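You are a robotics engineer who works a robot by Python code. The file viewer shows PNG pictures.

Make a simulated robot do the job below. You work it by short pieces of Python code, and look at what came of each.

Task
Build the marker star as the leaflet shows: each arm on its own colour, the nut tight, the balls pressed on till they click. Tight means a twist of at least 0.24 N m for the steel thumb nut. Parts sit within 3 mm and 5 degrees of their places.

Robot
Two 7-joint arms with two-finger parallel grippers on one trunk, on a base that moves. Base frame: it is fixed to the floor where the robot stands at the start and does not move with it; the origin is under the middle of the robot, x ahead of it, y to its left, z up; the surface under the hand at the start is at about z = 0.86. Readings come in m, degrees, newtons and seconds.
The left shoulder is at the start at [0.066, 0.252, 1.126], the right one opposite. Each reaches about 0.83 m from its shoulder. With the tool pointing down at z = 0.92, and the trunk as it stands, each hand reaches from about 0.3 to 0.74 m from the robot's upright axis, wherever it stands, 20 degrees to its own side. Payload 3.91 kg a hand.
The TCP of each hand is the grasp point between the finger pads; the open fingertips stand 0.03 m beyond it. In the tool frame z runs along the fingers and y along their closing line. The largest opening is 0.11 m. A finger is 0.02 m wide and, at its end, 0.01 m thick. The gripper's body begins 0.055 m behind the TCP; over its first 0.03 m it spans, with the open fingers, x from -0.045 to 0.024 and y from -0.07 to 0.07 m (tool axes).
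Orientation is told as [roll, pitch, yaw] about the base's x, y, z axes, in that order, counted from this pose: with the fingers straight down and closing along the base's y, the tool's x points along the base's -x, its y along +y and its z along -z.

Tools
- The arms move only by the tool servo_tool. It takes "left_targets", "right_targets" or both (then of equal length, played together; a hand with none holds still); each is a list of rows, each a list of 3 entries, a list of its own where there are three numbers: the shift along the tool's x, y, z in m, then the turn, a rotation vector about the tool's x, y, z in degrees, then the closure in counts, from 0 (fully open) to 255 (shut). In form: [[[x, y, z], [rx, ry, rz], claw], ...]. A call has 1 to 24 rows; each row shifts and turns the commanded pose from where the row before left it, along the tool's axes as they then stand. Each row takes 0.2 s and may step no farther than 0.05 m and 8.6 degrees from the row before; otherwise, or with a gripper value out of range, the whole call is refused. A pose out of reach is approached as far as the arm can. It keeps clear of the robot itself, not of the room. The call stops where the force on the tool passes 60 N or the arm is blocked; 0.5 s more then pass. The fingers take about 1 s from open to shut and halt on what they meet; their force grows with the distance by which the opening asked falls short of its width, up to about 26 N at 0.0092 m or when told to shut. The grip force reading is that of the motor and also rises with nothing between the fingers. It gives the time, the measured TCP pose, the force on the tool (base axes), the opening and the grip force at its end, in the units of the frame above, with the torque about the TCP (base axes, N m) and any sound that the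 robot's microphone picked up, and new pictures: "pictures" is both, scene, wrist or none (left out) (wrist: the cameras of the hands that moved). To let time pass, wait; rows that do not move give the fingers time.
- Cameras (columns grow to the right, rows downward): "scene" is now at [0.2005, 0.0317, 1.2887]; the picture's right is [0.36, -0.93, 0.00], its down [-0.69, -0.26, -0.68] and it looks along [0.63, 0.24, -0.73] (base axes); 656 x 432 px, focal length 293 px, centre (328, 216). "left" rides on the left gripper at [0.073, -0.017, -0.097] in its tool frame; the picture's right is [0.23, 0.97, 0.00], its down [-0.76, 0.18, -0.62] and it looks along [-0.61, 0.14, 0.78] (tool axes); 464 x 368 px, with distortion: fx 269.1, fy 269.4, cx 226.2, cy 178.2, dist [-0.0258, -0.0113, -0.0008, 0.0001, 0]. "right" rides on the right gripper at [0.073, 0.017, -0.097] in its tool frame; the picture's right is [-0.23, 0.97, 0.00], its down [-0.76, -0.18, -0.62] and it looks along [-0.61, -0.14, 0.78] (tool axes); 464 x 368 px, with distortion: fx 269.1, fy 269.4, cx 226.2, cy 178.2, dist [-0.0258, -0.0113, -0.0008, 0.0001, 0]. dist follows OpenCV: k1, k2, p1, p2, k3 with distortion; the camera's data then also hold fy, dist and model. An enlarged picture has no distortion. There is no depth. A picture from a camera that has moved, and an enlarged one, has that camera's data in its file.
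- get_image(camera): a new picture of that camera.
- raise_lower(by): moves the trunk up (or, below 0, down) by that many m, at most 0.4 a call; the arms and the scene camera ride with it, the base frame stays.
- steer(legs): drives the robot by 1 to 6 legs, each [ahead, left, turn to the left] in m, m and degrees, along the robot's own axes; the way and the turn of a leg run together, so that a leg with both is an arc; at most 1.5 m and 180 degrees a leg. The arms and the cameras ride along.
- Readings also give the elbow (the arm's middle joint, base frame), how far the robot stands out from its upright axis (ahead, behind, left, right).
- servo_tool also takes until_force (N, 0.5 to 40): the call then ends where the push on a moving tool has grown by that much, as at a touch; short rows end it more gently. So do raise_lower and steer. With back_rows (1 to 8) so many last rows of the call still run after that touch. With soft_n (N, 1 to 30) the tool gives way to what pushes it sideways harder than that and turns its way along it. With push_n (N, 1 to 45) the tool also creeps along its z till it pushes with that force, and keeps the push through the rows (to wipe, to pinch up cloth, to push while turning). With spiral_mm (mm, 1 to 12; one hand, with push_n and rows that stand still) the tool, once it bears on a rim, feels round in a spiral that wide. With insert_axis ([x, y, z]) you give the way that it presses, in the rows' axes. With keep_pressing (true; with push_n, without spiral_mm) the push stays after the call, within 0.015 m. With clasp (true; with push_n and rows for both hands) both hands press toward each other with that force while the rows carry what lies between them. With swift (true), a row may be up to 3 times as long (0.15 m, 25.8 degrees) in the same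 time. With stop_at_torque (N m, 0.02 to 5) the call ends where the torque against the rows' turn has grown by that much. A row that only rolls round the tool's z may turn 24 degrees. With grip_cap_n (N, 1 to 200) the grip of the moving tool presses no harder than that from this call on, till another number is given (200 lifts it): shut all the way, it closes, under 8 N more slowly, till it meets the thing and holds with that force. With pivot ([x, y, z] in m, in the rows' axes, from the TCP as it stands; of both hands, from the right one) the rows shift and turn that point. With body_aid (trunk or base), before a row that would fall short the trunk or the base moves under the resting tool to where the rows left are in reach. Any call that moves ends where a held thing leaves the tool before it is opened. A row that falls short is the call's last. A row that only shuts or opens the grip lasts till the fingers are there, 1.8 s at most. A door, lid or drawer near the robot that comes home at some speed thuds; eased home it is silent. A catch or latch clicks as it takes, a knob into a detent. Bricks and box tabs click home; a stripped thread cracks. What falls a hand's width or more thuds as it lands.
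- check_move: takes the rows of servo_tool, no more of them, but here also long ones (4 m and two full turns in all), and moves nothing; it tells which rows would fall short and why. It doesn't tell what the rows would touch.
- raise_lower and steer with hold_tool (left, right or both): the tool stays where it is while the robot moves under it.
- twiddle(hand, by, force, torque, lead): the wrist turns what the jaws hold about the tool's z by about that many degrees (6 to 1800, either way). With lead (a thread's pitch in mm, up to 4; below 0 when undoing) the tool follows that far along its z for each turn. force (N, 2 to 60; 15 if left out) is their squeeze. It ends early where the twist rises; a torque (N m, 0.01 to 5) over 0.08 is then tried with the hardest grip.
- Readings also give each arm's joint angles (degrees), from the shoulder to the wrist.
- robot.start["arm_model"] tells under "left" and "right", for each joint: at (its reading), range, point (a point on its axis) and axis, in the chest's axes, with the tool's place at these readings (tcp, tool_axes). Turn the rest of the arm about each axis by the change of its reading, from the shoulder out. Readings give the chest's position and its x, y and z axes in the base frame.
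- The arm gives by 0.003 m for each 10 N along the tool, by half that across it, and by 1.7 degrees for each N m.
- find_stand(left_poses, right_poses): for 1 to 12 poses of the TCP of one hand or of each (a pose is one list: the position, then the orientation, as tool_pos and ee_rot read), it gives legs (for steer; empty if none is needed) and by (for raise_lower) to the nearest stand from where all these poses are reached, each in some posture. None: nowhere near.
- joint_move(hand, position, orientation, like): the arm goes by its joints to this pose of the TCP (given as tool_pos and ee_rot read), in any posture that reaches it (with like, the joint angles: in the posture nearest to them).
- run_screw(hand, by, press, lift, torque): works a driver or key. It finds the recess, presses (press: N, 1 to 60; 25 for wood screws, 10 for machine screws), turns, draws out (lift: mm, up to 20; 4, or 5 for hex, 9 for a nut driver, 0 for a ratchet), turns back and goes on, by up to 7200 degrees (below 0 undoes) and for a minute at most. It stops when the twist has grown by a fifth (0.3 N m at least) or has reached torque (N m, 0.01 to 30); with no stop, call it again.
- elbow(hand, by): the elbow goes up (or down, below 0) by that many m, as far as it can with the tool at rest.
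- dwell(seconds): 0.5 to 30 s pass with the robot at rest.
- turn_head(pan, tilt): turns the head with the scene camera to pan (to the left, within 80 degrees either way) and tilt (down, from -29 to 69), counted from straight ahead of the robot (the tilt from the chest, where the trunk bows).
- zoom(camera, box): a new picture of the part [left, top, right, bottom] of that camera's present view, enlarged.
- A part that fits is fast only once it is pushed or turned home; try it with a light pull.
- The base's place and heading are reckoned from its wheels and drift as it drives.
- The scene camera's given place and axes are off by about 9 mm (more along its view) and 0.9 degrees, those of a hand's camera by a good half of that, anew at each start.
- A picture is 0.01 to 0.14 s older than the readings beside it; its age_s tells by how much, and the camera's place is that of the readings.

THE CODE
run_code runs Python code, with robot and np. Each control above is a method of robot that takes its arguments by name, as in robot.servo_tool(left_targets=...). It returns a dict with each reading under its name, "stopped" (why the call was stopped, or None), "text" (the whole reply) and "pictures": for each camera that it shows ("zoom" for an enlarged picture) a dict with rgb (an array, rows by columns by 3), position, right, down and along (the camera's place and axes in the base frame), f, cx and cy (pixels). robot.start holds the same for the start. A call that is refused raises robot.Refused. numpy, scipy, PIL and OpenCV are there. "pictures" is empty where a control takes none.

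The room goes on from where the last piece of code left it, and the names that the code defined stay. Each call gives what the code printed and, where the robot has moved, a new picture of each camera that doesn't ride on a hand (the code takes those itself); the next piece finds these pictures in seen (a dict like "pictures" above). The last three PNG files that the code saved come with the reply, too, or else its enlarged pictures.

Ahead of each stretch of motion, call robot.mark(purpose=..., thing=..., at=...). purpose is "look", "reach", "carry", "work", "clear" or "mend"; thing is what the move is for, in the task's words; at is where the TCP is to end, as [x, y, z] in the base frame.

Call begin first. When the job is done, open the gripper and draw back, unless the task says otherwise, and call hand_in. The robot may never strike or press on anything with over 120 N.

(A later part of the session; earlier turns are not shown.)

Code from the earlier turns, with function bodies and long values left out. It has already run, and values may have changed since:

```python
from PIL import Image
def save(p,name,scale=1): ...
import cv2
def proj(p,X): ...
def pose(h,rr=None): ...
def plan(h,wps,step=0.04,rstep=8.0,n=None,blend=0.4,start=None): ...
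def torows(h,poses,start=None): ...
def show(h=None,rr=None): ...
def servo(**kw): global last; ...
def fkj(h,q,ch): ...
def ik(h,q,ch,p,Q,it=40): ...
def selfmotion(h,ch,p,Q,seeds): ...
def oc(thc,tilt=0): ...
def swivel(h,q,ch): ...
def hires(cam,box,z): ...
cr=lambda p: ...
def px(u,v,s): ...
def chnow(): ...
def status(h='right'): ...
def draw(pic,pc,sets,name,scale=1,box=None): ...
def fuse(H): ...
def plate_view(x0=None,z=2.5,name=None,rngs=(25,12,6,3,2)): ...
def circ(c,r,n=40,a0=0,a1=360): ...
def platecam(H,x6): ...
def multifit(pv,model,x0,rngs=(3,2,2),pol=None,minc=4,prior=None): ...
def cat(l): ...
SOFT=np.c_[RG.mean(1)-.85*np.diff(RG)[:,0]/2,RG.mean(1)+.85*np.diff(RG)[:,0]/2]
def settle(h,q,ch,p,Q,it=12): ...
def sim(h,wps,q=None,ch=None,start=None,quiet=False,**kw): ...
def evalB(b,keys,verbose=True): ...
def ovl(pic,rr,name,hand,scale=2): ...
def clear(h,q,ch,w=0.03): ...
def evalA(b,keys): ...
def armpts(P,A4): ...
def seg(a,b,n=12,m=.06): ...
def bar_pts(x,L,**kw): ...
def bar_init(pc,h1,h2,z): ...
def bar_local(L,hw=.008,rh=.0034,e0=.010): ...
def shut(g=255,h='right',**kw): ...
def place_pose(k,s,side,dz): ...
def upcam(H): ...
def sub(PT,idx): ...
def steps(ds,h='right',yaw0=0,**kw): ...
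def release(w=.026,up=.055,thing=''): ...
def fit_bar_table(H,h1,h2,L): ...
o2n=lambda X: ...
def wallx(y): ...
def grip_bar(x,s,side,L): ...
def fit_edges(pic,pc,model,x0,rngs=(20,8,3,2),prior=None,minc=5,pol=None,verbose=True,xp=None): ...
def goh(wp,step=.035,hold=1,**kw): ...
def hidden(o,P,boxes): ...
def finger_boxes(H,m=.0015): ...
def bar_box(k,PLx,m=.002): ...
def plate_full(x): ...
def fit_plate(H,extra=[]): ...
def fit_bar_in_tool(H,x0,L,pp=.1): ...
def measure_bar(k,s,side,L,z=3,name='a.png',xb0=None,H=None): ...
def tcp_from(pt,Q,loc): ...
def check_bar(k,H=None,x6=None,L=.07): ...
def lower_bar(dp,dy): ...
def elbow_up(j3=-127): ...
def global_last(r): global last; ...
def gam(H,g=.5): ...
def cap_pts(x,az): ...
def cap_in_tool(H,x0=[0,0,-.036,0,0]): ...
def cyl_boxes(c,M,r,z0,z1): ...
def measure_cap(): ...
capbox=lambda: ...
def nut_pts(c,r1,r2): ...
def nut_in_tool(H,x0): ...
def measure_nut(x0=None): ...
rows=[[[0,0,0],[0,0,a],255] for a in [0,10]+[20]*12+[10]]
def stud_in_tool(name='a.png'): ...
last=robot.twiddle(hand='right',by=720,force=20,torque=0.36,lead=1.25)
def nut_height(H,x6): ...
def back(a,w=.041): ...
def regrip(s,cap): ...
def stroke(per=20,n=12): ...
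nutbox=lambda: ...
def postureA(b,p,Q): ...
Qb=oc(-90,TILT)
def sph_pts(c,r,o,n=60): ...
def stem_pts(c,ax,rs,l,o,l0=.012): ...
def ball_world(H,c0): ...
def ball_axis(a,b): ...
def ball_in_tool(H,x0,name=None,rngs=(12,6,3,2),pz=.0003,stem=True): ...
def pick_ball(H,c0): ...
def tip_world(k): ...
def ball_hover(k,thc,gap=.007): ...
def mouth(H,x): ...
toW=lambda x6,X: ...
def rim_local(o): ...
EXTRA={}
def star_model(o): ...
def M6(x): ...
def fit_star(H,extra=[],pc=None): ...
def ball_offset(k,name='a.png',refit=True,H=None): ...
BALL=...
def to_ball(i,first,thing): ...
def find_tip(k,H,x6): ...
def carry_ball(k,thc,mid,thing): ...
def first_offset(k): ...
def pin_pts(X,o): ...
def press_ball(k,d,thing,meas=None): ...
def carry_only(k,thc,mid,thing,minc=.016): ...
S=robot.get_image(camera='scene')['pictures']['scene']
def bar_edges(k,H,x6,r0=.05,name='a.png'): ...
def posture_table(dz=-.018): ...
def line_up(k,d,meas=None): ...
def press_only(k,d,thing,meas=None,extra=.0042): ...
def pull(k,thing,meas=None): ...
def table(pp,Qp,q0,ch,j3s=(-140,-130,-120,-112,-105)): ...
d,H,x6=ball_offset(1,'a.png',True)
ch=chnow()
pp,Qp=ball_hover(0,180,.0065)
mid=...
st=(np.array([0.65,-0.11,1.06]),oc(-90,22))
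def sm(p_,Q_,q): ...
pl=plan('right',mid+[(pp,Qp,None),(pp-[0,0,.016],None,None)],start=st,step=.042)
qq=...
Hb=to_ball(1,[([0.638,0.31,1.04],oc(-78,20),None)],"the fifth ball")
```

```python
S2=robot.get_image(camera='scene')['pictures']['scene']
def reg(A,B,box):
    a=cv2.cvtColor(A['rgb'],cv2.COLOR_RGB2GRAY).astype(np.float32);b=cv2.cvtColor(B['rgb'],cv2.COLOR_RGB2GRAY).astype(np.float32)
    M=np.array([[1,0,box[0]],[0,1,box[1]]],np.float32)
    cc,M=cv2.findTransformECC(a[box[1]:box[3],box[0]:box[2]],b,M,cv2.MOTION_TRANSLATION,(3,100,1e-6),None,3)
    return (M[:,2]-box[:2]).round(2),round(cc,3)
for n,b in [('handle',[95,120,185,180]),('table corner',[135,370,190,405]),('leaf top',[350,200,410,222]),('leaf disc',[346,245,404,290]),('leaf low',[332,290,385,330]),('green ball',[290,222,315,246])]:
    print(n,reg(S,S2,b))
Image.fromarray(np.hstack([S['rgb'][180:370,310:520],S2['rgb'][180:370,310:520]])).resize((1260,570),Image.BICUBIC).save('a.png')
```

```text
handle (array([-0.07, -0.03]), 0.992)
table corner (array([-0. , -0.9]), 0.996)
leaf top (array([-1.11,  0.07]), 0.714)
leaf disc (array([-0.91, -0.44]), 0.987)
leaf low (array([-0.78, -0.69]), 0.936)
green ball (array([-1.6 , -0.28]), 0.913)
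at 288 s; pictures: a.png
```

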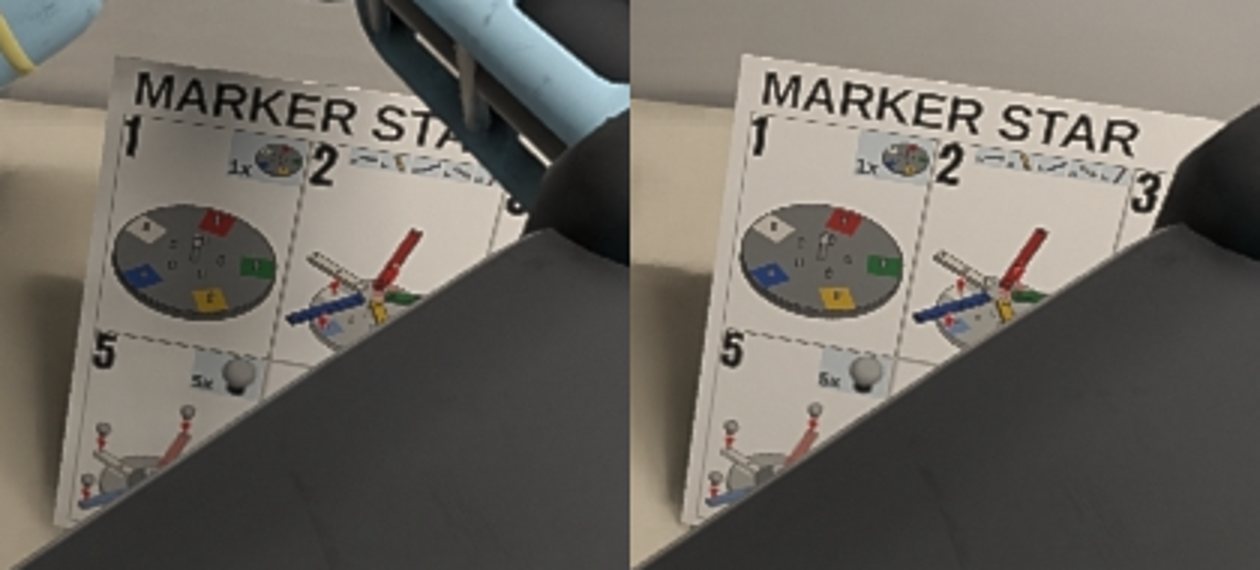

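```python
x2=pick_ball(Hb,BALL[1]);print(x2)
```

```text
fit n 57 of 60 rms 0.21 [ 0.4815 -0.2144  0.8907]
 sim rows 3 min clear [0.103 0.039 0.241] at [2 2 2] end q [  90.  135. -122.  101.  -60.   53.   77.] sw 59 err 0.0001
right pos [0.4814, -0.2241, 0.9085] rot [-0.1, -25.1, 90.1] F [0.5, 0.0, 0.4] T [-0.03, 0.0, 0.0] w 0.0332 gf 0.1 q [102.2, 140.4, -121.0, 100.9, -71.4, 64.0, 81.7] elb [0.2099, -0.2966, 1.223]
 t 288.8 stopped None ["right joints allow a turn about the tool's z of: [170.0, -250.0]"]
 clear(arm-leaf,tool-leaf,wall) [0.104 0.041 0.241] swivel 73 chest [0.0559 0.2119 1.2607]
  ball in tool mm [ -0.07   0.15 -20.6 ] axis [-25.   -0.1] n 116 of 122
right pos [0.4815, -0.2242, 0.9084] rot [-0.1, -25.1, 90.1] F [-0.4, 0.4, 0.1] T [0.03, 0.02, 0.02] w 0.0203 gf 25.9 q [102.2, 140.5, -121.0, 100.8, -71.4, 64.0, 81.7] elb [0.2099, -0.2966, 1.223]
 t 289.4 stopped None ["right joints allow a turn about the tool's z of: [170.0, -250.0]"]
  ball in tool mm [ -0.13  -0.23 -20.29] axis [-24.8  -0.2] n 86 of 88
right pos [0.4827, -0.2239, 0.9435] rot [-0.1, -25.1, 90.1] F [0.6, 1.0, 0.1] T [0.0, 0.0, 0.01] w 0.0203 gf 26.6 q [91.9, 139.3, -115.7, 103.8, -64.2, 61.4, 80.8] elb [0.2121, -0.3011, 1.2665]
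 t 290.5 stopped None ["right joints allow a turn about the tool's z of: [180.0, -260.0]"]
  ball in tool mm [  0.01  -0.3  -20.03] axis [-24.5   0.2] n 73 of 88
[  0.      -0.0003  -0.02   -24.544    0.1546]
at 290 s; pictures: scene, a.png, b.png
```

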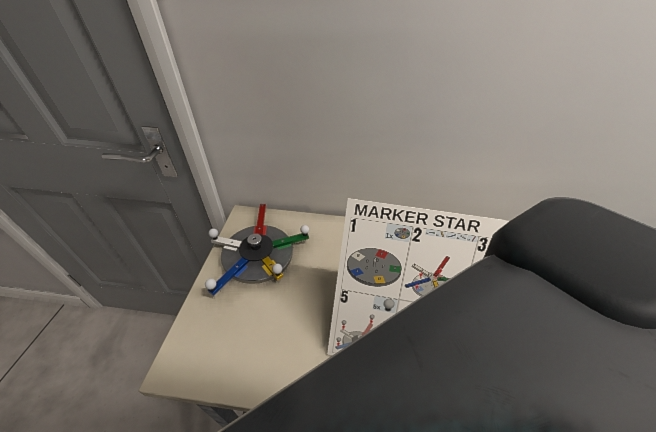

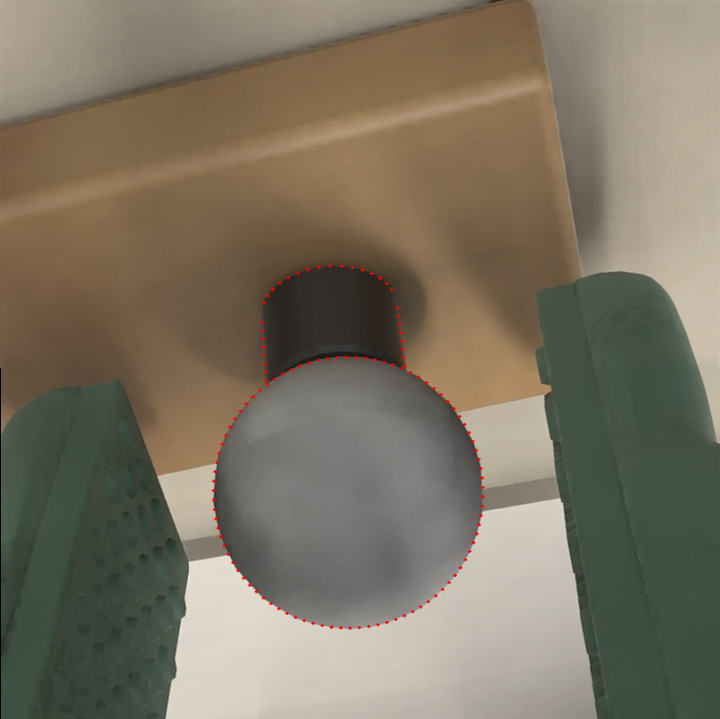

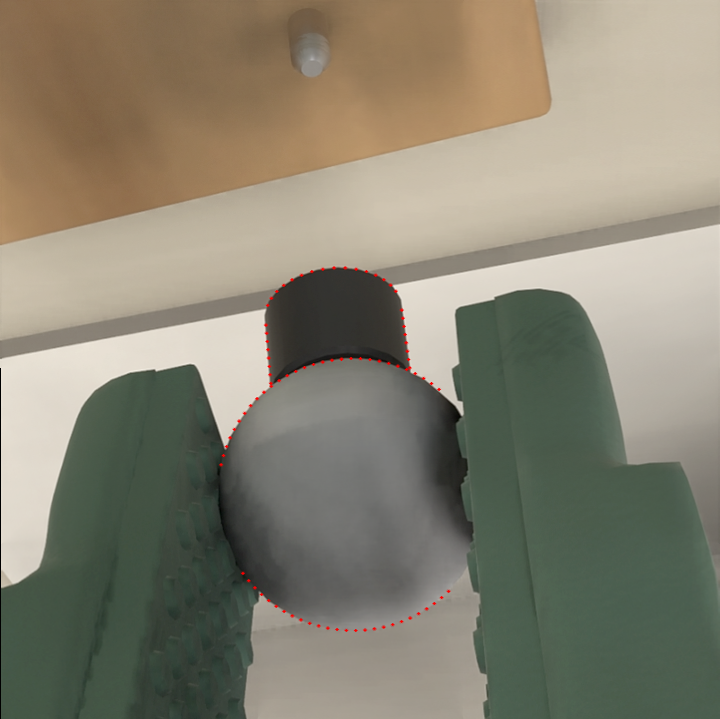

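```python
xbt=np.array([-.00008,-.00025,-.0202,-24.75,-.05])
p,Q=pose('right');pp,Qp=ball_hover(0,180,.0065)
wp=[(p+[0.012,-0.012,.07],None,None),([0.60,-0.24,1.04],None,None),([0.65,-0.11,1.06],oc(-90,22),None),([0.64,0.29,1.07],oc(-72,15),None),([0.595,0.37,1.085],oc(-10,0),None),([0.60,0.44,1.085],oc(70,3),None),([0.645,0.478,1.07],oc(140,16),None),(pp+[-.018,0,.10],Qp,None)]
q,c,er=sim('right',wp,step=.042,rstep=8.2)
assert c.min()>.025 and er<.001
pl=plan('right',wp,step=.042,rstep=8.2);rows=torows('right',pl);rows.append([[0,0,0],[0,0,0],255]);pl.append(pl[-1]);print(len(rows))
def worst(i1,dj):
    q=np.array(last['right_joint angles']);ch=chnow();j=q[2]
    for p_,Q_,g_ in pl[i0:i1]: q,e=ik('right',q,ch,p_,Q_,30)
    qs=np.array(selfmotion('right',ch,p_,Q_,[q]));x=qs[np.abs(qs[:,2]-j-dj).argmin()];return clear('right',x,ch,.02)[0]
robot.mark(purpose="carry",thing="the fifth ball, onto the red arm",at=(pp-[0,0,.014]).round(4).tolist())
n=len(rows);cuts=[0,min(24,n-28),n-12,n] if n>48 else [0,24,n]
for i0,i1 in zip(cuts[:-1],cuts[1:]):
    if i0:
        w_=worst(i1,10);print('worst',w_)
        if w_<.02: elbow_up(-128)
    servo(right_targets=rows[i0:i1]);show('right');status()
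    if last['stopped']: break
H=fuse(hires('right',[0,0,464,250],4));save(gam(H,.8),'a.png')
```

```text
sim rows 50 min clear [0.018 0.043 0.037] at [17  0 49] end q [  97.   16. -100.   53. -108.   77.  -98.] sw 81 err 0.0002
Traceback (most recent call last):
  File "code130", line 5, in <module>
    assert c.min()>.025 and er<.001
           ^^^^^^^^^^^^^^^^^^^^^^^^
AssertionError
at 290 s; pictures: none, as the robot has not moved
```

```python
def trace(wp,q0,n=26,**kw):
    q=np.array(q0,float);ch=chnow()
    for i,(p_,Q_,g_) in enumerate(plan('right',wp,step=.042,rstep=8.2,**kw)[:n]):
        q,e=settle('right',q,ch,p_,Q_);print(i,p_.round(3),q.round(),round(swivel('right',q,ch)),(clear('right',q,ch,.02)*1000).round(),fkj('right',q,ch)[0][3].round(3))
trace(wp,last['right_joint angles'])
print(SOFT)
pl=plan('right',wp,step=.042,rstep=8.2);rows=torows('right',pl)
r=robot.check_move(right_targets=rows[:20]);print(r['text']);print(r.keys())
```

```text
0 [ 0.486 -0.228  0.966] [  84.  138. -112.  104.  -57.   59.   78.] 61 [113.  43. 236.] [ 0.225 -0.296  1.302]
1 [ 0.496 -0.234  1.003] [  77.  138. -105.  104.  -51.   61.   76.] 59 [126.  49. 226.] [ 0.231 -0.291  1.332]
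2 [ 0.527 -0.237  1.022] [  76.  135. -101.   99.  -50.   65.   78.] 61 [131.  52. 195.] [ 0.252 -0.291  1.332]
3 [ 0.567 -0.238  1.032] [ 75. 129. -97.  92. -48.  68.  79.] 62 [138.  54. 155.] [ 0.285 -0.289  1.326]
4 [ 0.598 -0.226  1.04 ] [ 74. 125. -94.  89. -48.  69.  81.] 64 [132.  55. 124.] [ 0.31  -0.284  1.323]
5 [ 0.618 -0.194  1.047] [ 72. 122. -89.  91. -50.  68.  88.] 65 [119.  55. 104.] [ 0.327 -0.279  1.325]
6 [ 0.632 -0.156  1.053] [ 69. 120. -84.  95. -53.  66.  95.] 67 [108.  67.  88.] [ 0.343 -0.274  1.327]
7 [ 0.643 -0.117  1.058] [ 67. 117. -80.  98. -56.  65. 103.] 68 [101.  75.  76.] [ 0.36  -0.268  1.327]
8 [ 0.648 -0.077  1.061] [ 65. 114. -75. 101. -59.  64. 109.] 70 [98. 78. 71.] [ 0.376 -0.261  1.323]
9 [ 0.648 -0.036  1.062] [ 63. 111. -71. 105. -63.  64. 116.] 73 [99. 76. 68.] [ 0.394 -0.254  1.317]
10 [0.647 0.006 1.063] [ 62. 106. -67. 108. -67.  65. 123.] 76 [100.  73.  67.] [ 0.414 -0.244  1.307]
11 [0.646 0.047 1.064] [ 62. 101. -62. 109. -72.  68. 129.] 80 [99. 70. 65.] [ 0.437 -0.23   1.291]
12 [0.645 0.089 1.065] [ 62.  94. -59. 110. -76.  71. 135.] 85 [94. 66. 64.] [ 0.461 -0.211  1.271]
13 [0.644 0.13  1.066] [ 63.  87. -56. 109. -81.  76. 140.] 91 [67. 63. 62.] [ 0.486 -0.186  1.248]
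14 [0.643 0.171 1.067] [ 65.  79. -55. 108. -85.  81. 144.] 96 [42. 60. 61.] [ 0.509 -0.155  1.227]
15 [0.641 0.209 1.068] [ 68.  72. -55. 105. -88.  84. 147.] 101 [27. 57. 61.] [ 0.527 -0.122  1.21 ]
16 [0.639 0.241 1.069] [ 70.  66. -56. 103. -91.  87. 148.] 104 [21. 53. 61.] [ 0.54 -0.09  1.2 ]
17 [0.636 0.269 1.071] [ 72.  61. -57. 100. -92.  90. 148.] 106 [18. 56. 63.] [ 0.549 -0.062  1.194]
18 [0.632 0.292 1.072] [ 74.  56. -58.  98. -94.  93. 142.] 108 [19. 59. 65.] [ 0.556 -0.035  1.191]
19 [0.627 0.309 1.074] [ 76.  52. -60.  96. -95.  95. 136.] 108 [20. 61. 68.] [ 0.56  -0.013  1.191]
20 [0.622 0.322 1.076] [ 78.  50. -61.  95. -96.  97. 129.] 109 [22. 62. 63.] [0.562 0.005 1.193]
21 [0.616 0.332 1.078] [ 81.  48. -64.  94. -96.  98. 123.] 107 [29. 64. 59.] [0.564 0.018 1.2  ]
22 [0.611 0.342 1.08 ] [ 84.  46. -68.  93. -95.  98. 117.] 105 [37. 66. 57.] [0.566 0.03  1.21 ]
23 [0.606 0.352 1.081] [ 87.  44. -72.  92. -95.  98. 111.] 103 [46. 68. 56.] [0.568 0.043 1.219]
24 [0.602 0.361 1.083] [ 89.  42. -76.  91. -95.  98. 104.] 101 [54. 71. 55.] [0.568 0.055 1.228]
25 [0.599 0.37  1.084] [ 91.  41. -78.  90. -95.  98.  97.] 99 [59. 73. 54.] [0.568 0.066 1.234]
[[ -48.3   152.3 ]
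 [ -10.25  134.25]
 [-124.95  124.95]
 [  12.65  133.35]
 [-139.4   139.4 ]
 [ -97.75   97.75]
 [-146.2   146.2 ]]
every row is in reach
dict_keys(['stopped', 'text', 'every row is in reach', 'pictures'])
at 290 s; pictures: scene
```

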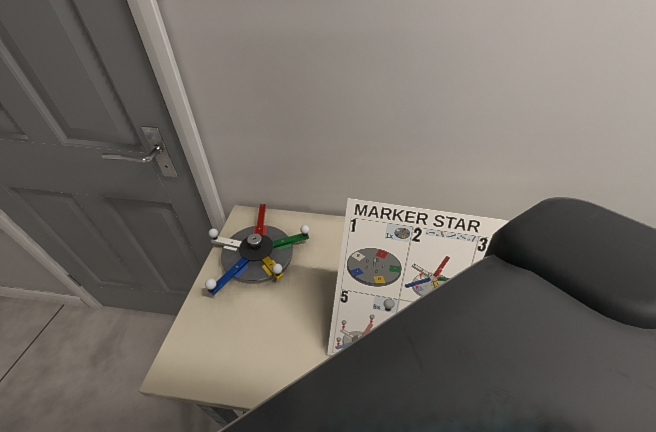

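```python
ch=chnow()
def pure(wp,q0,start=None,verbose=False,**kw):
    q=np.array(q0,float);cl=[]
    for i,(p_,Q_,g_) in enumerate(plan('right',wp,start=start,step=.014,rstep=2.7)):
        q,e=ik('right',q,ch,p_,Q_,20);cl.append(clear('right',q,ch,.02))
        if verbose and i%9==0: print(i//3,p_.round(3),q.round(),(cl[-1]*1000).round(),round(e,4))
    cl=np.array(cl);print('end',q.round(),'min',cl.min(0).round(3),cl.argmin(0)//3);return q
s=np.array([0.5693,-0.2213,0.9434]);b,Qb_=ball_hover(2,-60,.0065)
pure([(s+[0.01,-0.005,.07],None,None),([0.65,-0.11,1.06],oc(-90,22),None),([0.635,0.31,1.03],oc(-70,15),None),(b+[0,0,.055],Qb_,None),(b,Qb_,None)],[123.4,134.5,-114.8,90.8,-83.2,84.1,89.8],(s,Qb));print('real [96.6,23,-114.3,86.1,-79.8,41.8,158.3]')
s=np.array([0.5261,-0.2229,0.9444]);b,Qb_=ball_hover(1,-88,.0065)
pure([(s+[0.01,-0.005,.07],None,None),([0.60,-0.24,1.04],None,None),([0.65,-0.11,1.06],oc(-90,22),None),([0.64,0.31,1.035],oc(-80,20),None),(b+[0,0,.055],Qb_,None),(b,Qb_,None)],[111,138.5,-113.8,97.7,-76.2,76.4,87.3],(s,Qb));print('real [87.6,16.8,-100,55.4,-84.6,49.6,165.6]')
q0=last['right_joint angles']
pure(wp,q0)
wp2=[(p+[0.02,-0.012,.05],None,None),([0.60,-0.235,1.05],None,None),([0.645,-0.11,1.11],oc(-90,20),None),([0.635,0.27,1.135],oc(-68,12),None),([0.595,0.37,1.13],oc(-10,0),None),([0.60,0.44,1.115],oc(70,3),None),([0.645,0.478,1.09],oc(140,16),None),(pp+[-.018,0,.10],Qp,None)]
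pure(wp2,q0,verbose=True);sim('right',wp2,step=.042,rstep=8.2)
```

```text
end [  96.   23. -114.   86.  -79.   42.  157.] min [0.022 0.041 0.063] [23  2 12]
real [96.6,23,-114.3,86.1,-79.8,41.8,158.3]
end [  88.   16. -101.   55.  -83.   49.  165.] min [0.014 0.041 0.064] [24  1 15]
real [87.6,16.8,-100,55.4,-84.6,49.6,165.6]
end [  97.   16.  -98.   53. -110.   78.  -99.] min [0.052 0.041 0.037] [16  0 49]
0 [ 0.485 -0.226  0.95 ] [  91.  139. -114.  104.  -64.   62.   81.] [109.  42. 237.] 0.0001
3 [ 0.57  -0.235  1.033] [ 87. 130. -98.  92. -58.  74.  85.] [132.  52. 152.] 0.0
6 [ 0.628 -0.157  1.088] [ 82. 121. -83.  96. -61.  77. 102.] [121.  66.  92.] 0.0
9 [ 0.643 -0.039  1.115] [ 78. 111. -71. 106. -68.  79. 121.] [124.  85.  73.] 0.0
12 [0.64  0.086 1.123] [ 78.  93. -63. 110. -76.  85. 137.] [97. 85. 68.] 0.0
15 [0.636 0.206 1.13 ] [ 82.  71. -62. 105. -84.  94. 146.] [56. 83. 65.] 0.0
18 [0.626 0.288 1.133] [ 87.  56. -64.  98. -88. 100. 137.] [57. 80. 72.] 0.0001
21 [0.61  0.333 1.132] [ 89.  47. -68.  93. -91. 103. 118.] [60. 84. 59.] 0.0001
24 [0.599 0.368 1.129] [ 92.  39. -71.  90. -95. 105.  97.] [65. 90. 55.] 0.0
27 [0.597 0.393 1.125] [ 92.  35. -72.  84. -95. 105.  73.] [ 66. 103.  49.] 0.0
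30 [0.598 0.414 1.12 ] [ 93.  31. -74.  79. -95. 105.  47.] [ 66. 128.  55.] 0.0
33 [0.602 0.434 1.115] [ 94.  27. -76.  72. -96. 104.  21.] [ 67. 159.  73.] 0.0
36 [0.613 0.45  1.108] [ 96.  22. -79.  64. -98. 105.  -6.] [ 71. 166.  95.] 0.0001
39 [0.628 0.463 1.1  ] [  97.   17.  -83.   57. -102.  104.  -33.] [ 75. 172.  72.] 0.0001
42 [0.645 0.476 1.089] [  98.   14.  -87.   51. -105.  100.  -59.] [ 77. 194.  57.] 0.0001
45 [0.675 0.484 1.064] [  96.   15.  -91.   52. -110.   90.  -81.] [ 67. 213.  45.] 0.0001
end [  95.   17.  -94.   53. -114.   80.  -99.] min [0.055 0.042 0.037] [15  0 47]
 sim rows 49 min clear [0.036 0.045 0.037] at [15  0 48] end q [  99.   16. -104.   53. -106.   76.  -98.] sw 77 err 0.0002
at 290 s; pictures: none, as the robot has not moved
```

```python
wp=[(p+[0.025,-0.012,.05],None,None),([0.60,-0.235,1.045],None,None),([0.648,-0.11,1.085],oc(-90,21),None),([0.638,0.28,1.105],oc(-70,13),None),([0.595,0.37,1.105],oc(-10,0),None),([0.60,0.44,1.095],oc(70,3),None),([0.645,0.478,1.075],oc(140,16),None),(pp+[-.016,0,.09],Qp,None)]
pure(wp,last['right_joint angles']);q,c,er=sim('right',wp,step=.042,rstep=8.2)
assert c.min()>.02 and er<.001
pl=plan('right',wp,step=.042,rstep=8.2);rows=torows('right',pl);rows.append([[0,0,0],[0,0,0],255]);pl.append(pl[-1]);print(len(rows))
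def worst(i0,i1):
    q=np.array(last['right_joint angles']);ch=chnow();c=[]
    for p_,Q_,g_ in pl[i0:i1]: q,e=ik('right',q,ch,p_,Q_,30);c.append(clear('right',q,ch,.02)[0])
    return min(c)
robot.mark(purpose="carry",thing="the fifth ball, onto the red arm",at=(pp-[0,0,.014]).round(4).tolist())
n=len(rows);cuts=[0,n-36,n-14,n] if n>48 else [0,24,n]
for i0,i1 in zip(cuts[:-1],cuts[1:]):
    w_=worst(i0,i1);print('worst',w_)
    if w_<.02: break
    servo(right_targets=rows[i0:i1]);show('right');status()
    if last['stopped']: break
H=fuse(hires('right',[0,0,464,250],4));save(gam(H,.8),'a.png')
```

```text
end [  95.   16.  -97.   52. -112.   78.  -99.] min [0.055 0.042 0.035] [48  0 48]
 sim rows 49 min clear [0.032 0.045 0.035] at [16  0 48] end q [  97.   16. -102.   52. -108.   76.  -98.] sw 79 err 0.0002
50
worst 0.06519246173011758
right pos [0.6433, 0.1495, 1.097] rot [-0.2, -15.6, 103.0] F [-0.2, 0.3, -0.3] T [-0.02, -0.01, 0.02] w 0.0203 gf 25.6 q [78.6, 83.0, -65.3, 108.5, -81.1, 83.5, 143.0] elb [0.5008, -0.1681, 1.2439]
 t 293.8 stopped None ["right joints allow a turn about the tool's z of: [30.0, -310.0]"]
 clear(arm-leaf,tool-leaf,wall) [0.064 0.07  0.062] swivel 95 chest [0.0561 0.212  1.2613]
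worst 0.049534369447776234
right pos [0.6098, 0.4445, 1.0882] rot [1.3, -4.9, -99.3] F [0.5, 0.3, 0.1] T [0.0, 0.01, 0.03] w 0.0203 gf 25.9 q [94.8, 23.8, -80.7, 67.2, -96.5, 101.4, 3.0] elb [0.544, 0.1648, 1.2469]
 t 298.9 stopped None ["right joints allow a turn about the tool's z of: [170.0, -170.0]"]
 clear(arm-leaf,tool-leaf,wall) [0.065 0.163 0.088] swivel 98 chest [0.0563 0.2123 1.2615]
worst 0.05352329186581665
right pos [0.7065, 0.4906, 1.0263] rot [-0.1, -24.4, 0.2] F [0.7, 0.1, -0.5] T [0.0, 0.02, 0.0] w 0.0203 gf 26.1 q [94.6, 16.2, -96.3, 51.7, -112.4, 77.6, -99.5] elb [0.525, 0.1999, 1.237]
 t 302.1 stopped None ["right joints allow a turn about the tool's z of: [280.0, -70.0]"]
 clear(arm-leaf,tool-leaf,wall) [0.053 0.216 0.035] swivel 85 chest [0.0562 0.2125 1.2615]
at 302 s; pictures: scene, a.png
```

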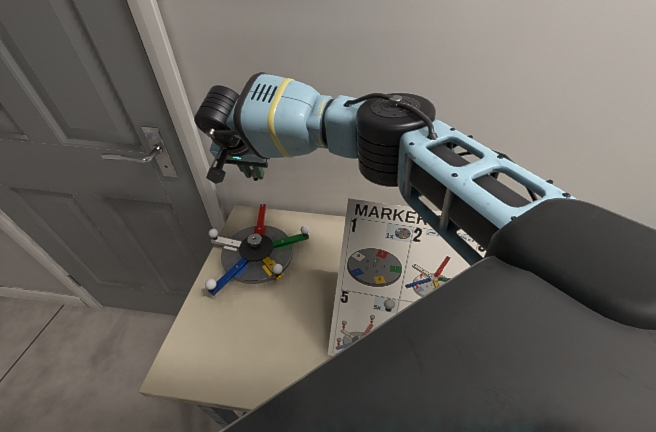

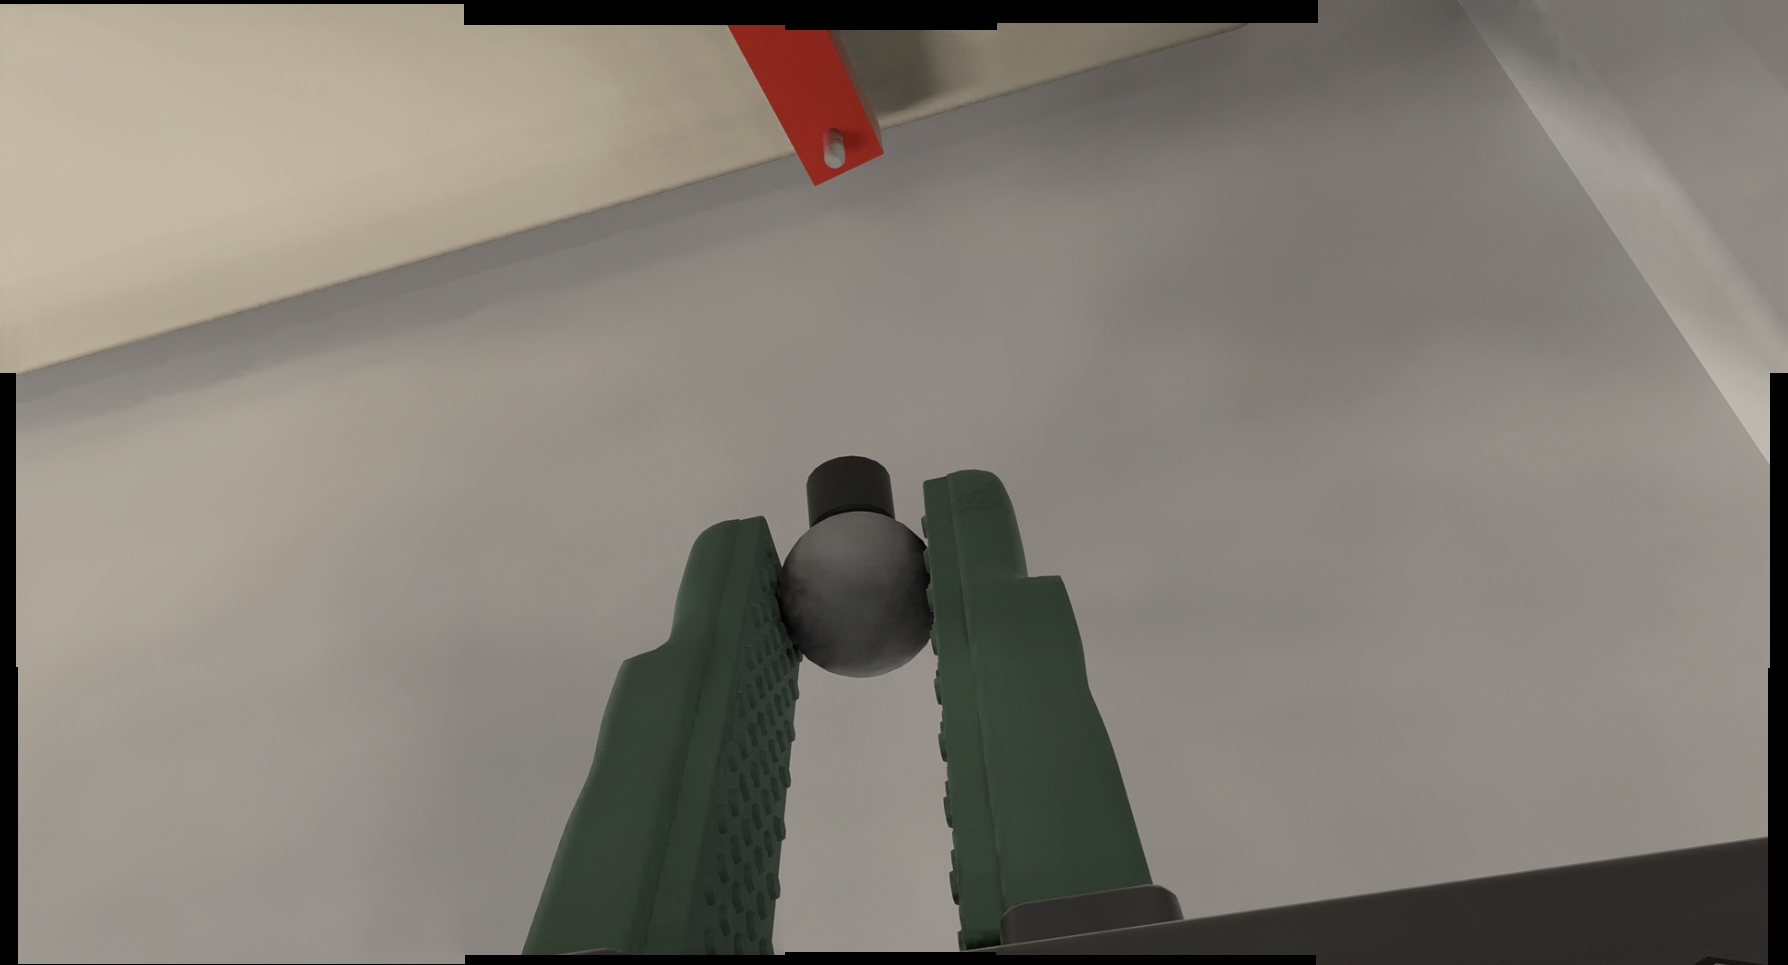

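```python
def pin_world(H,X0,name=None,spread=.001):
    pc=cr(H);G=gam(H,.7);best=None
    mod=lambda x:pin_pts([x[0],x[1],X0[2]],pc['position'])
    for dx in [(a,b) for a in(-2,-1,0,1,2) for b in(-2,-1,0,1,2)]:
        x,e=fit_edges(G,pc,mod,X0[:2]+np.array(dx)*spread,rngs=(4,2,1.5),minc=2,verbose=False)
        r=((proj(pc,mod(x)[0])-e[0])*e[1]).sum(1)[e[2]];sc=np.exp(-r**2/.5).sum()
        if best is None or sc>best[0]:best=(sc,x)
    X=np.r_[best[1],X0[2]];print('  pin',X,'score',round(best[0]))
    if name: c=proj(pc,X);draw(G,pc,[(mod(best[1])[0],(0,255,255))],name,3,box=(c[0]-110,c[1]-110,c[0]+110,c[1]+90))
    return X
Hhi=H;Xhi=pin_world(H,tip_world(0)+[0,0,.0075],'b.png')
assert np.linalg.norm(Xhi[:2]-tip_world(0)[:2])<.004
elbow_up(-135)
pp2=pp+np.r_[(Xhi-tip_world(0))[:2]*.8,-.0005]
wp=[(pp2+[0,0,.04],Qp,None),(pp2,Qp,None)]
qe=pure(wp+[(pp2-[0,0,.018],None,None)],last['right_joint angles'])
assert clear('right',qe,chnow(),.02)[0]>.02
goh(wp,step=.03,hold=2)
H=fuse(hires('right',[0,0,464,250],4));save(gam(H,.8),'a.png')
```

```text
pin [0.7294 0.4917 0.8949] score 38
elbow by 0.067
right pos [0.7062, 0.4909, 1.0265] rot [-0.1, -24.4, 0.1] F [-0.1, 0.1, 0.9] T [-0.01, -0.05, 0.01] w 0.0203 gf 25.9 q [108.4, 9.6, -133.4, 51.2, -79.6, 61.1, -97.8] elb [0.5064, 0.2291, 1.3025]
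 t 303.7 stopped None []
 clear(arm-leaf,tool-leaf,wall) [0.118 0.215 0.034] swivel 48 chest [0.056  0.2114 1.2615]
end [  93.    4. -133.   31.  -80.   55. -105.] min [0.033 0.213 0.019] [2 1 1]
right pos [0.7223, 0.4905, 0.9358] rot [0.0, -25.0, 0.0] F [-0.6, -0.1, -0.6] T [-0.01, 0.03, -0.01] w 0.0203 gf 26.5 q [93.3, 6.9, -124.3, 35.6, -89.4, 58.9, -102.4] elb [0.4962, 0.2365, 1.2151]
 t 305.1 stopped None ["right joints allow a turn about the tool's z of: [270.0, -70.0]"]
 clear(arm-leaf,tool-leaf,wall) [0.036 0.213 0.018] swivel 57 chest [0.0565 0.2117 1.2611]
at 305 s; pictures: scene, b.png, a.png
```

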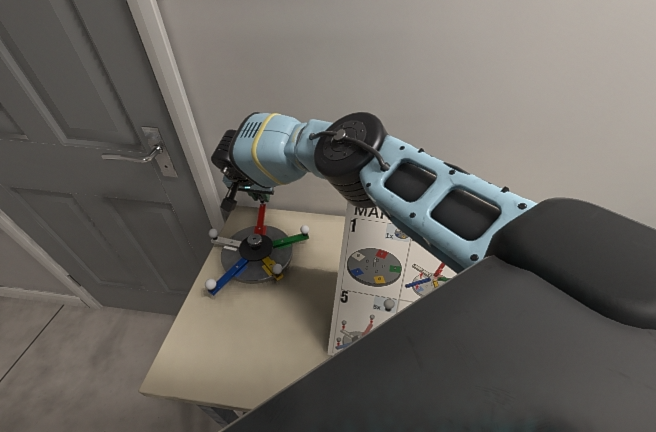

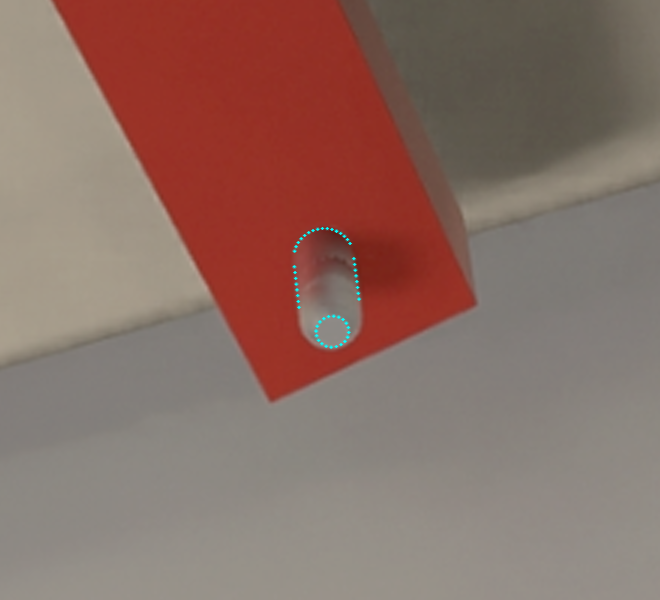

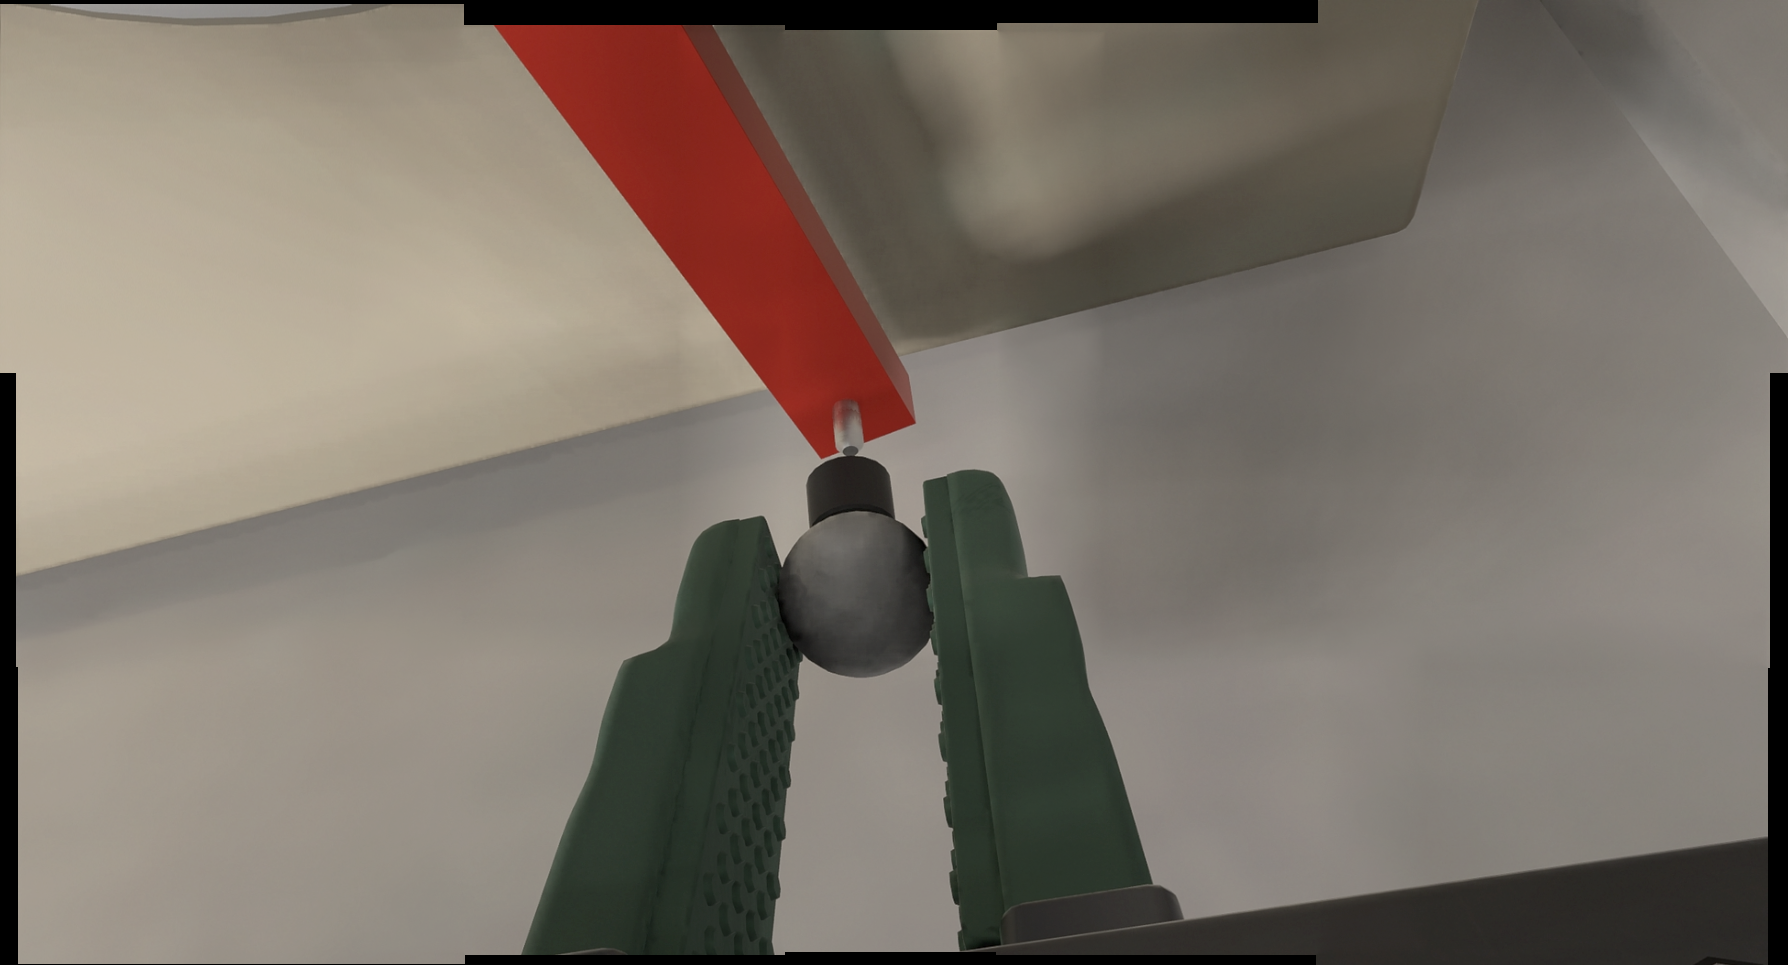

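```python
X=pin_world(H,Xhi,'b.png');m,ax,c=mouth(H,xbt);print('by height',((X-m)*1000).round(2),np.degrees(ax[:2]))
o1=cr(Hhi)['position'];o2=cr(H)['position'];r1=(Xhi-o1)/np.linalg.norm(Xhi-o1);r2=(X-o2)/np.linalg.norm(X-o2)
t=np.linalg.lstsq(np.c_[r1,-r2],o2-o1,rcond=None)[0];print('two views',((o2+t[1]*r2-m)*1000).round(2),r1,r2)
def redmod(x,pc,withpin=True):
    # x: pin top xyz, yaw, tilts, end distance, side offset
    M=M6(x);e=x[6];s=x[7]
    L=[seg([-.058,.008+s,-.00795],[e-.0005,.008+s,-.00795],30,.02),seg([-.058,-.008+s,-.00795],[e-.0005,-.008+s,-.00795],30,.02),seg([-.05,.008+s,-.01795],[e-.0005,.008+s,-.01795],16,.02),seg([e,-.0075+s,-.00795],[e,.0075+s,-.00795],16,.02),seg([e,.008+s,-.0175],[e,.008+s,-.0085],8,.05)]
    P,T=cat(L);L=[(P@M.T+x[:3],T@M.T)]
    if withpin: L.append(pin_pts(x[:3],pc['position']))
    return cat(L)
def red_fit(H,x0,first=False,name='a.png'):
    pc=cr(H);G=gam(H,.7);m,ax,c=mouth(H,xbt);P=redmod(x0,pc)[0];uv=proj(pc,P)
    hid=hidden(pc['position'],P,finger_boxes(H,.001)+[(m,np.eye(3),[-.0066,-.0066,-.0002 if not first else .001],[.0066,.0066,.012]),(c,np.eye(3),[-.011,-.012,-.006],[.011,.012,.011])])|(uv[:,1]<40)
    hid[:100]|=hidden(pc['position'],P[:100],[(x0[:3],np.eye(3),[-.0025,-.0027,-.0079],[.0025,.0027,.0005])]);idx=np.where(~hid)[0]
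    pr=np.array([.002,.002,.002 if first else .0006,.5 if first else .15,.12,.12,.0005 if first else 1e-6,.0002 if first else 1e-6])
    x,e=fit_edges(G,pc,lambda x:sub(redmod(x,pc),idx),x0,rngs=(8,4,2,1.5),prior=pr,minc=2,verbose=False)
    r=((proj(pc,redmod(x,pc)[0][idx])-e[0])*e[1]).sum(1)[e[2]]
    print('  red fit',x,'n',e[2].sum(),'of',len(idx),'rms',np.sqrt(np.mean(r**2)).round(2),'\n  pin top - mouth',((x[:3]-m)*1000).round(2))
    if name: draw(G,pc,[(redmod(x,pc)[0][idx][e[2]],(0,255,255))],name,1.5,box=(450,0,1150,720))
    return x[:3]-m,x
d,xr=red_fit(H,np.r_[X,11.8,0,0,.0075,0],True)
ball_in_tool(H,xbt,None,rngs=(8,3,2),pz=.0002);posture_table()
```

```text
pin [0.7289 0.4914 0.8949] score 41
by height [-1.94  1.12 -4.14] [-0.2529 -0.0043]
two views [-0.78  0.94 -5.17] [ 0.551  -0.0694 -0.8316] [ 0.7424 -0.1149 -0.66  ]
  red fit [ 0.7298  0.4913  0.894  11.6775 -0.1389  0.0124  0.0078  0.0001] n 139 of 142 rms 0.19 
  pin top - mouth [-1.05  0.98 -4.99]
  ball in tool mm [ -0.    -0.26 -20.27] axis [-24.6   0.1] n 84 of 88
[  93.    3. -138.   32.  -76.   54. -105.] [0.036 0.215 0.018]
[  92.    4. -131.   32.  -82.   56. -104.] [0.031 0.215 0.018]
[  91.    5. -124.   32.  -89.   58. -104.] [0.025 0.215 0.019]
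[  89.    6. -117.   32.  -96.   60. -104.] [0.019 0.215 0.018]
[  87.    7. -110.   32. -102.   62. -104.] [0.011 0.215 0.018]
[  86.    8. -103.   32. -109.   64. -105.] [0.002 0.215 0.018]
at 305 s; pictures: b.png, a.png
```

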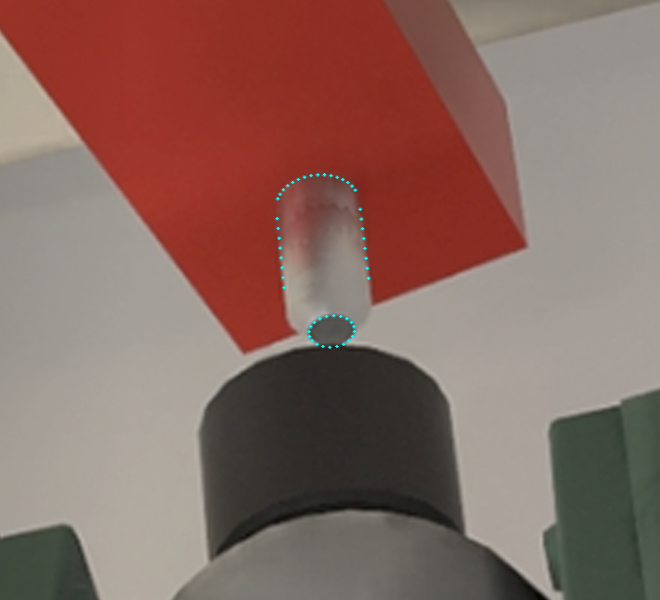

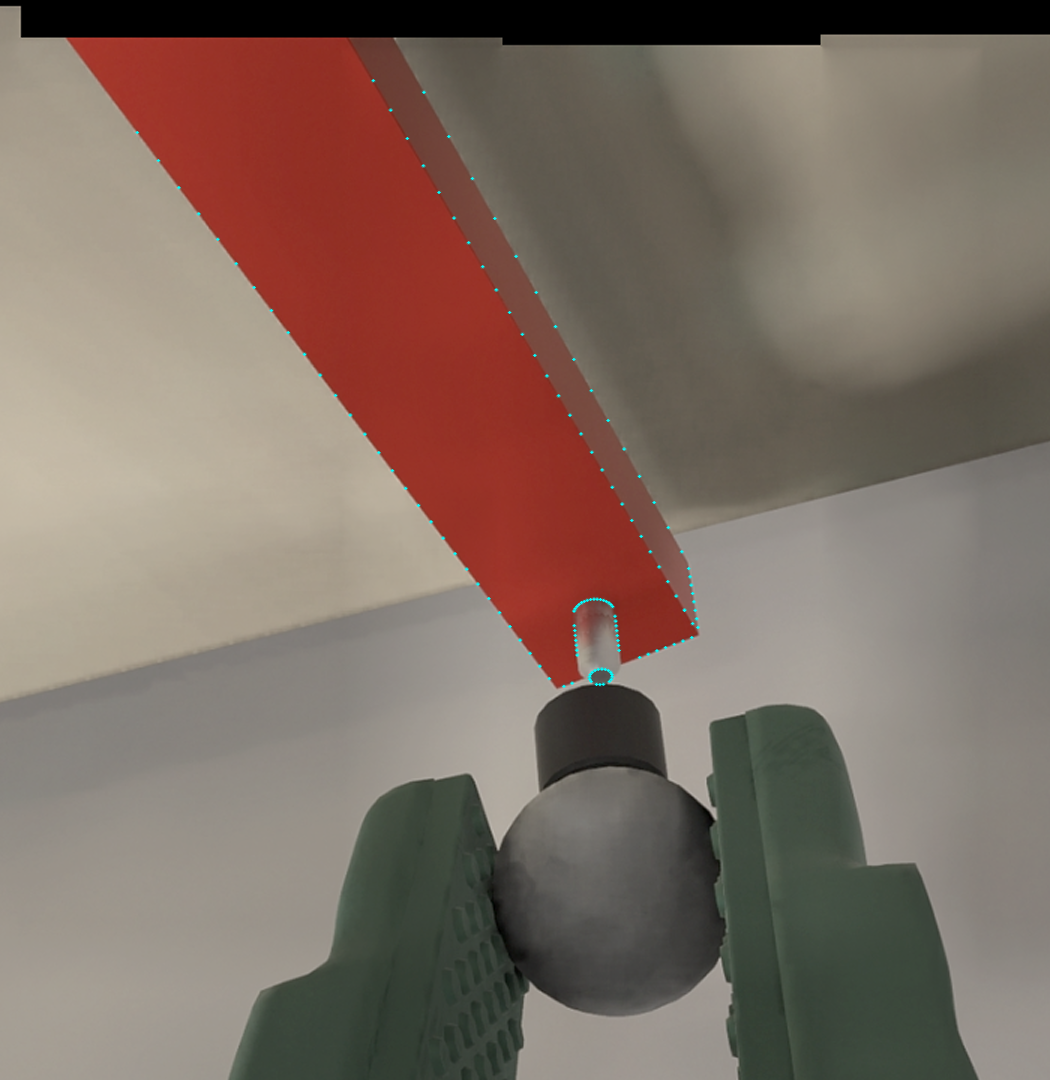

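```python
def red_meas(k,name='a.png',refit=True):
    H=fuse(hires('right',[100,0,330,190],4))
    d,x=red_fit(H,xr,False,None)
    if refit:
        xx,e=ball_in_tool(H,xbt,None,rngs=(12,6,3,2),pz=.0002);m2,ax2,c2=mouth(H,xx);print('  refit: pin top - mouth',((x[:3]-m2)*1000).round(2),'axis deg',np.degrees(ax2[:2]).round(1))
    draw(gam(H,.8),cr(H),[(redmod(x,cr(H),False)[0],(0,255,255))],'a.png',1.1)
    return d,H,x
d,H,x=line_up(0,np.array([-.00115,.001,-.005]),red_meas)
```

```text
right pos [0.7202, 0.4906, 0.935] rot [-0.1, -25.0, 0.0] F [-0.6, 0.2, 0.2] T [0.0, 0.0, 0.0] w 0.0203 gf 26.1 q [93.2, 6.7, -124.4, 35.6, -89.5, 58.9, -102.2] elb [0.4965, 0.2389, 1.2152]
 t 305.8 stopped None ["right joints allow a turn about the tool's z of: [270.0, -70.0]"]
 clear(arm-leaf,tool-leaf,wall) [0.036 0.214 0.021] swivel 57 chest [0.0557 0.2128 1.2613]
  red fit [ 0.7295  0.491   0.8945 11.6202 -0.1519 -0.007   0.0078  0.0001] n 113 of 116 rms 0.18 
  pin top - mouth [ 0.53 -0.13 -3.61]
at 306 s; pictures: scene, a.png
```

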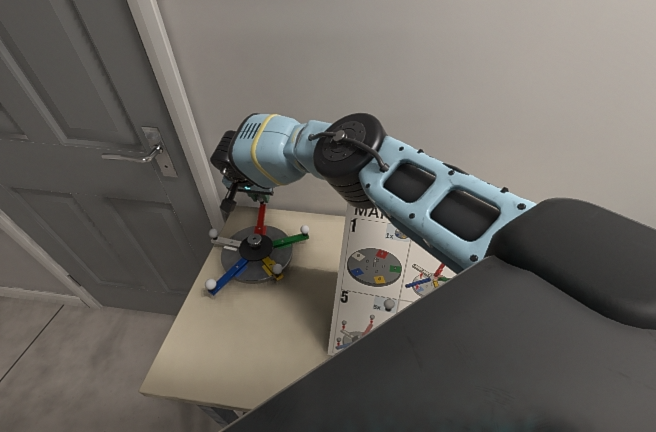

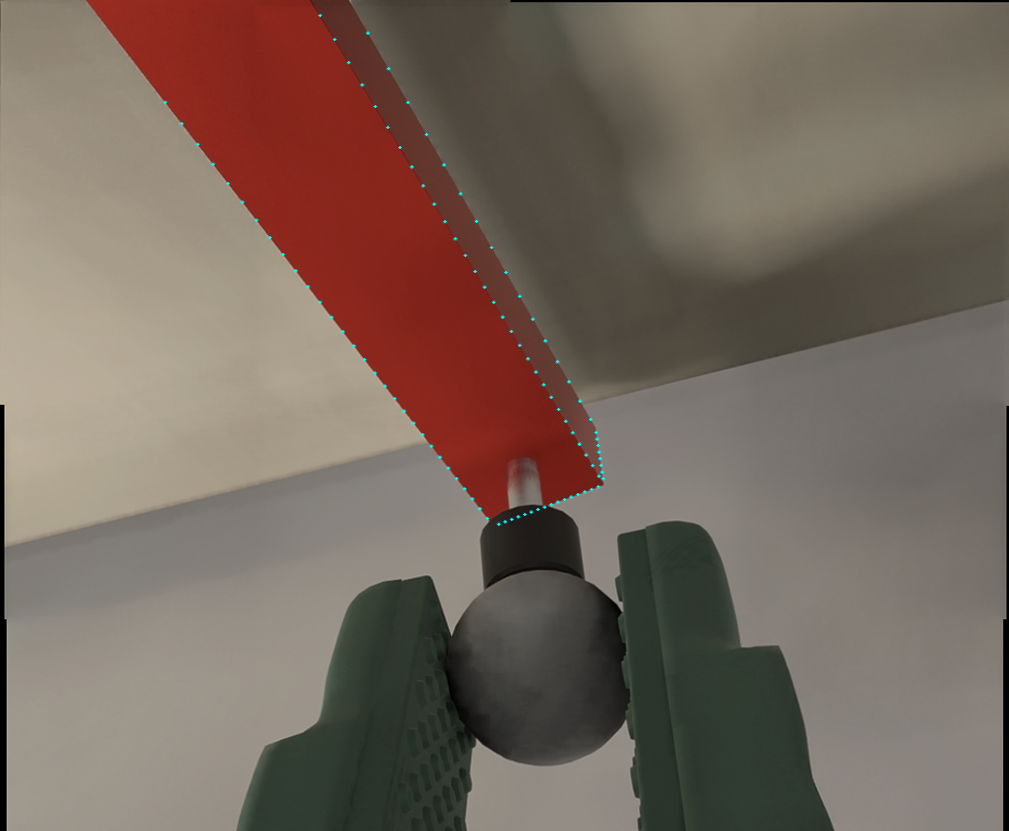

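```python
d,H,x=press_only(0,np.array([.0004,-.0001,-.0036]),"the fifth ball",red_meas)
```

```text
right pos [0.7197, 0.4915, 0.9239] rot [0.0, -25.2, -0.2] F [-1.0, -0.5, 9.5] T [-0.06, -0.03, 0.02] w 0.0203 gf 26.1 q [91.1, 5.4, -124.2, 32.1, -89.5, 58.1, -103.5] elb [0.4886, 0.2446, 1.2054]
 t 307.7 stopped None ["right joints allow a turn about the tool's z of: [270.0, -70.0]", 'heard: snap']
 clear(arm-leaf,tool-leaf,wall) [0.03  0.213 0.021] swivel 58 chest [0.0541 0.2109 1.262 ]
True
  red fit [ 0.7299  0.4914  0.8943 11.5613 -0.1693  0.0716  0.0078  0.0001] n 72 of 73 rms 0.23 
  pin top - mouth [ 0.55 -0.07  7.22]
  ball in tool mm [  0.01  -0.26 -20.22] axis [-24.9   0.1] n 84 of 88
  refit: pin top - mouth [ 0.65 -0.03  7.28] axis deg [-0.4  0.1]
at 308 s; pictures: scene, a.png
```

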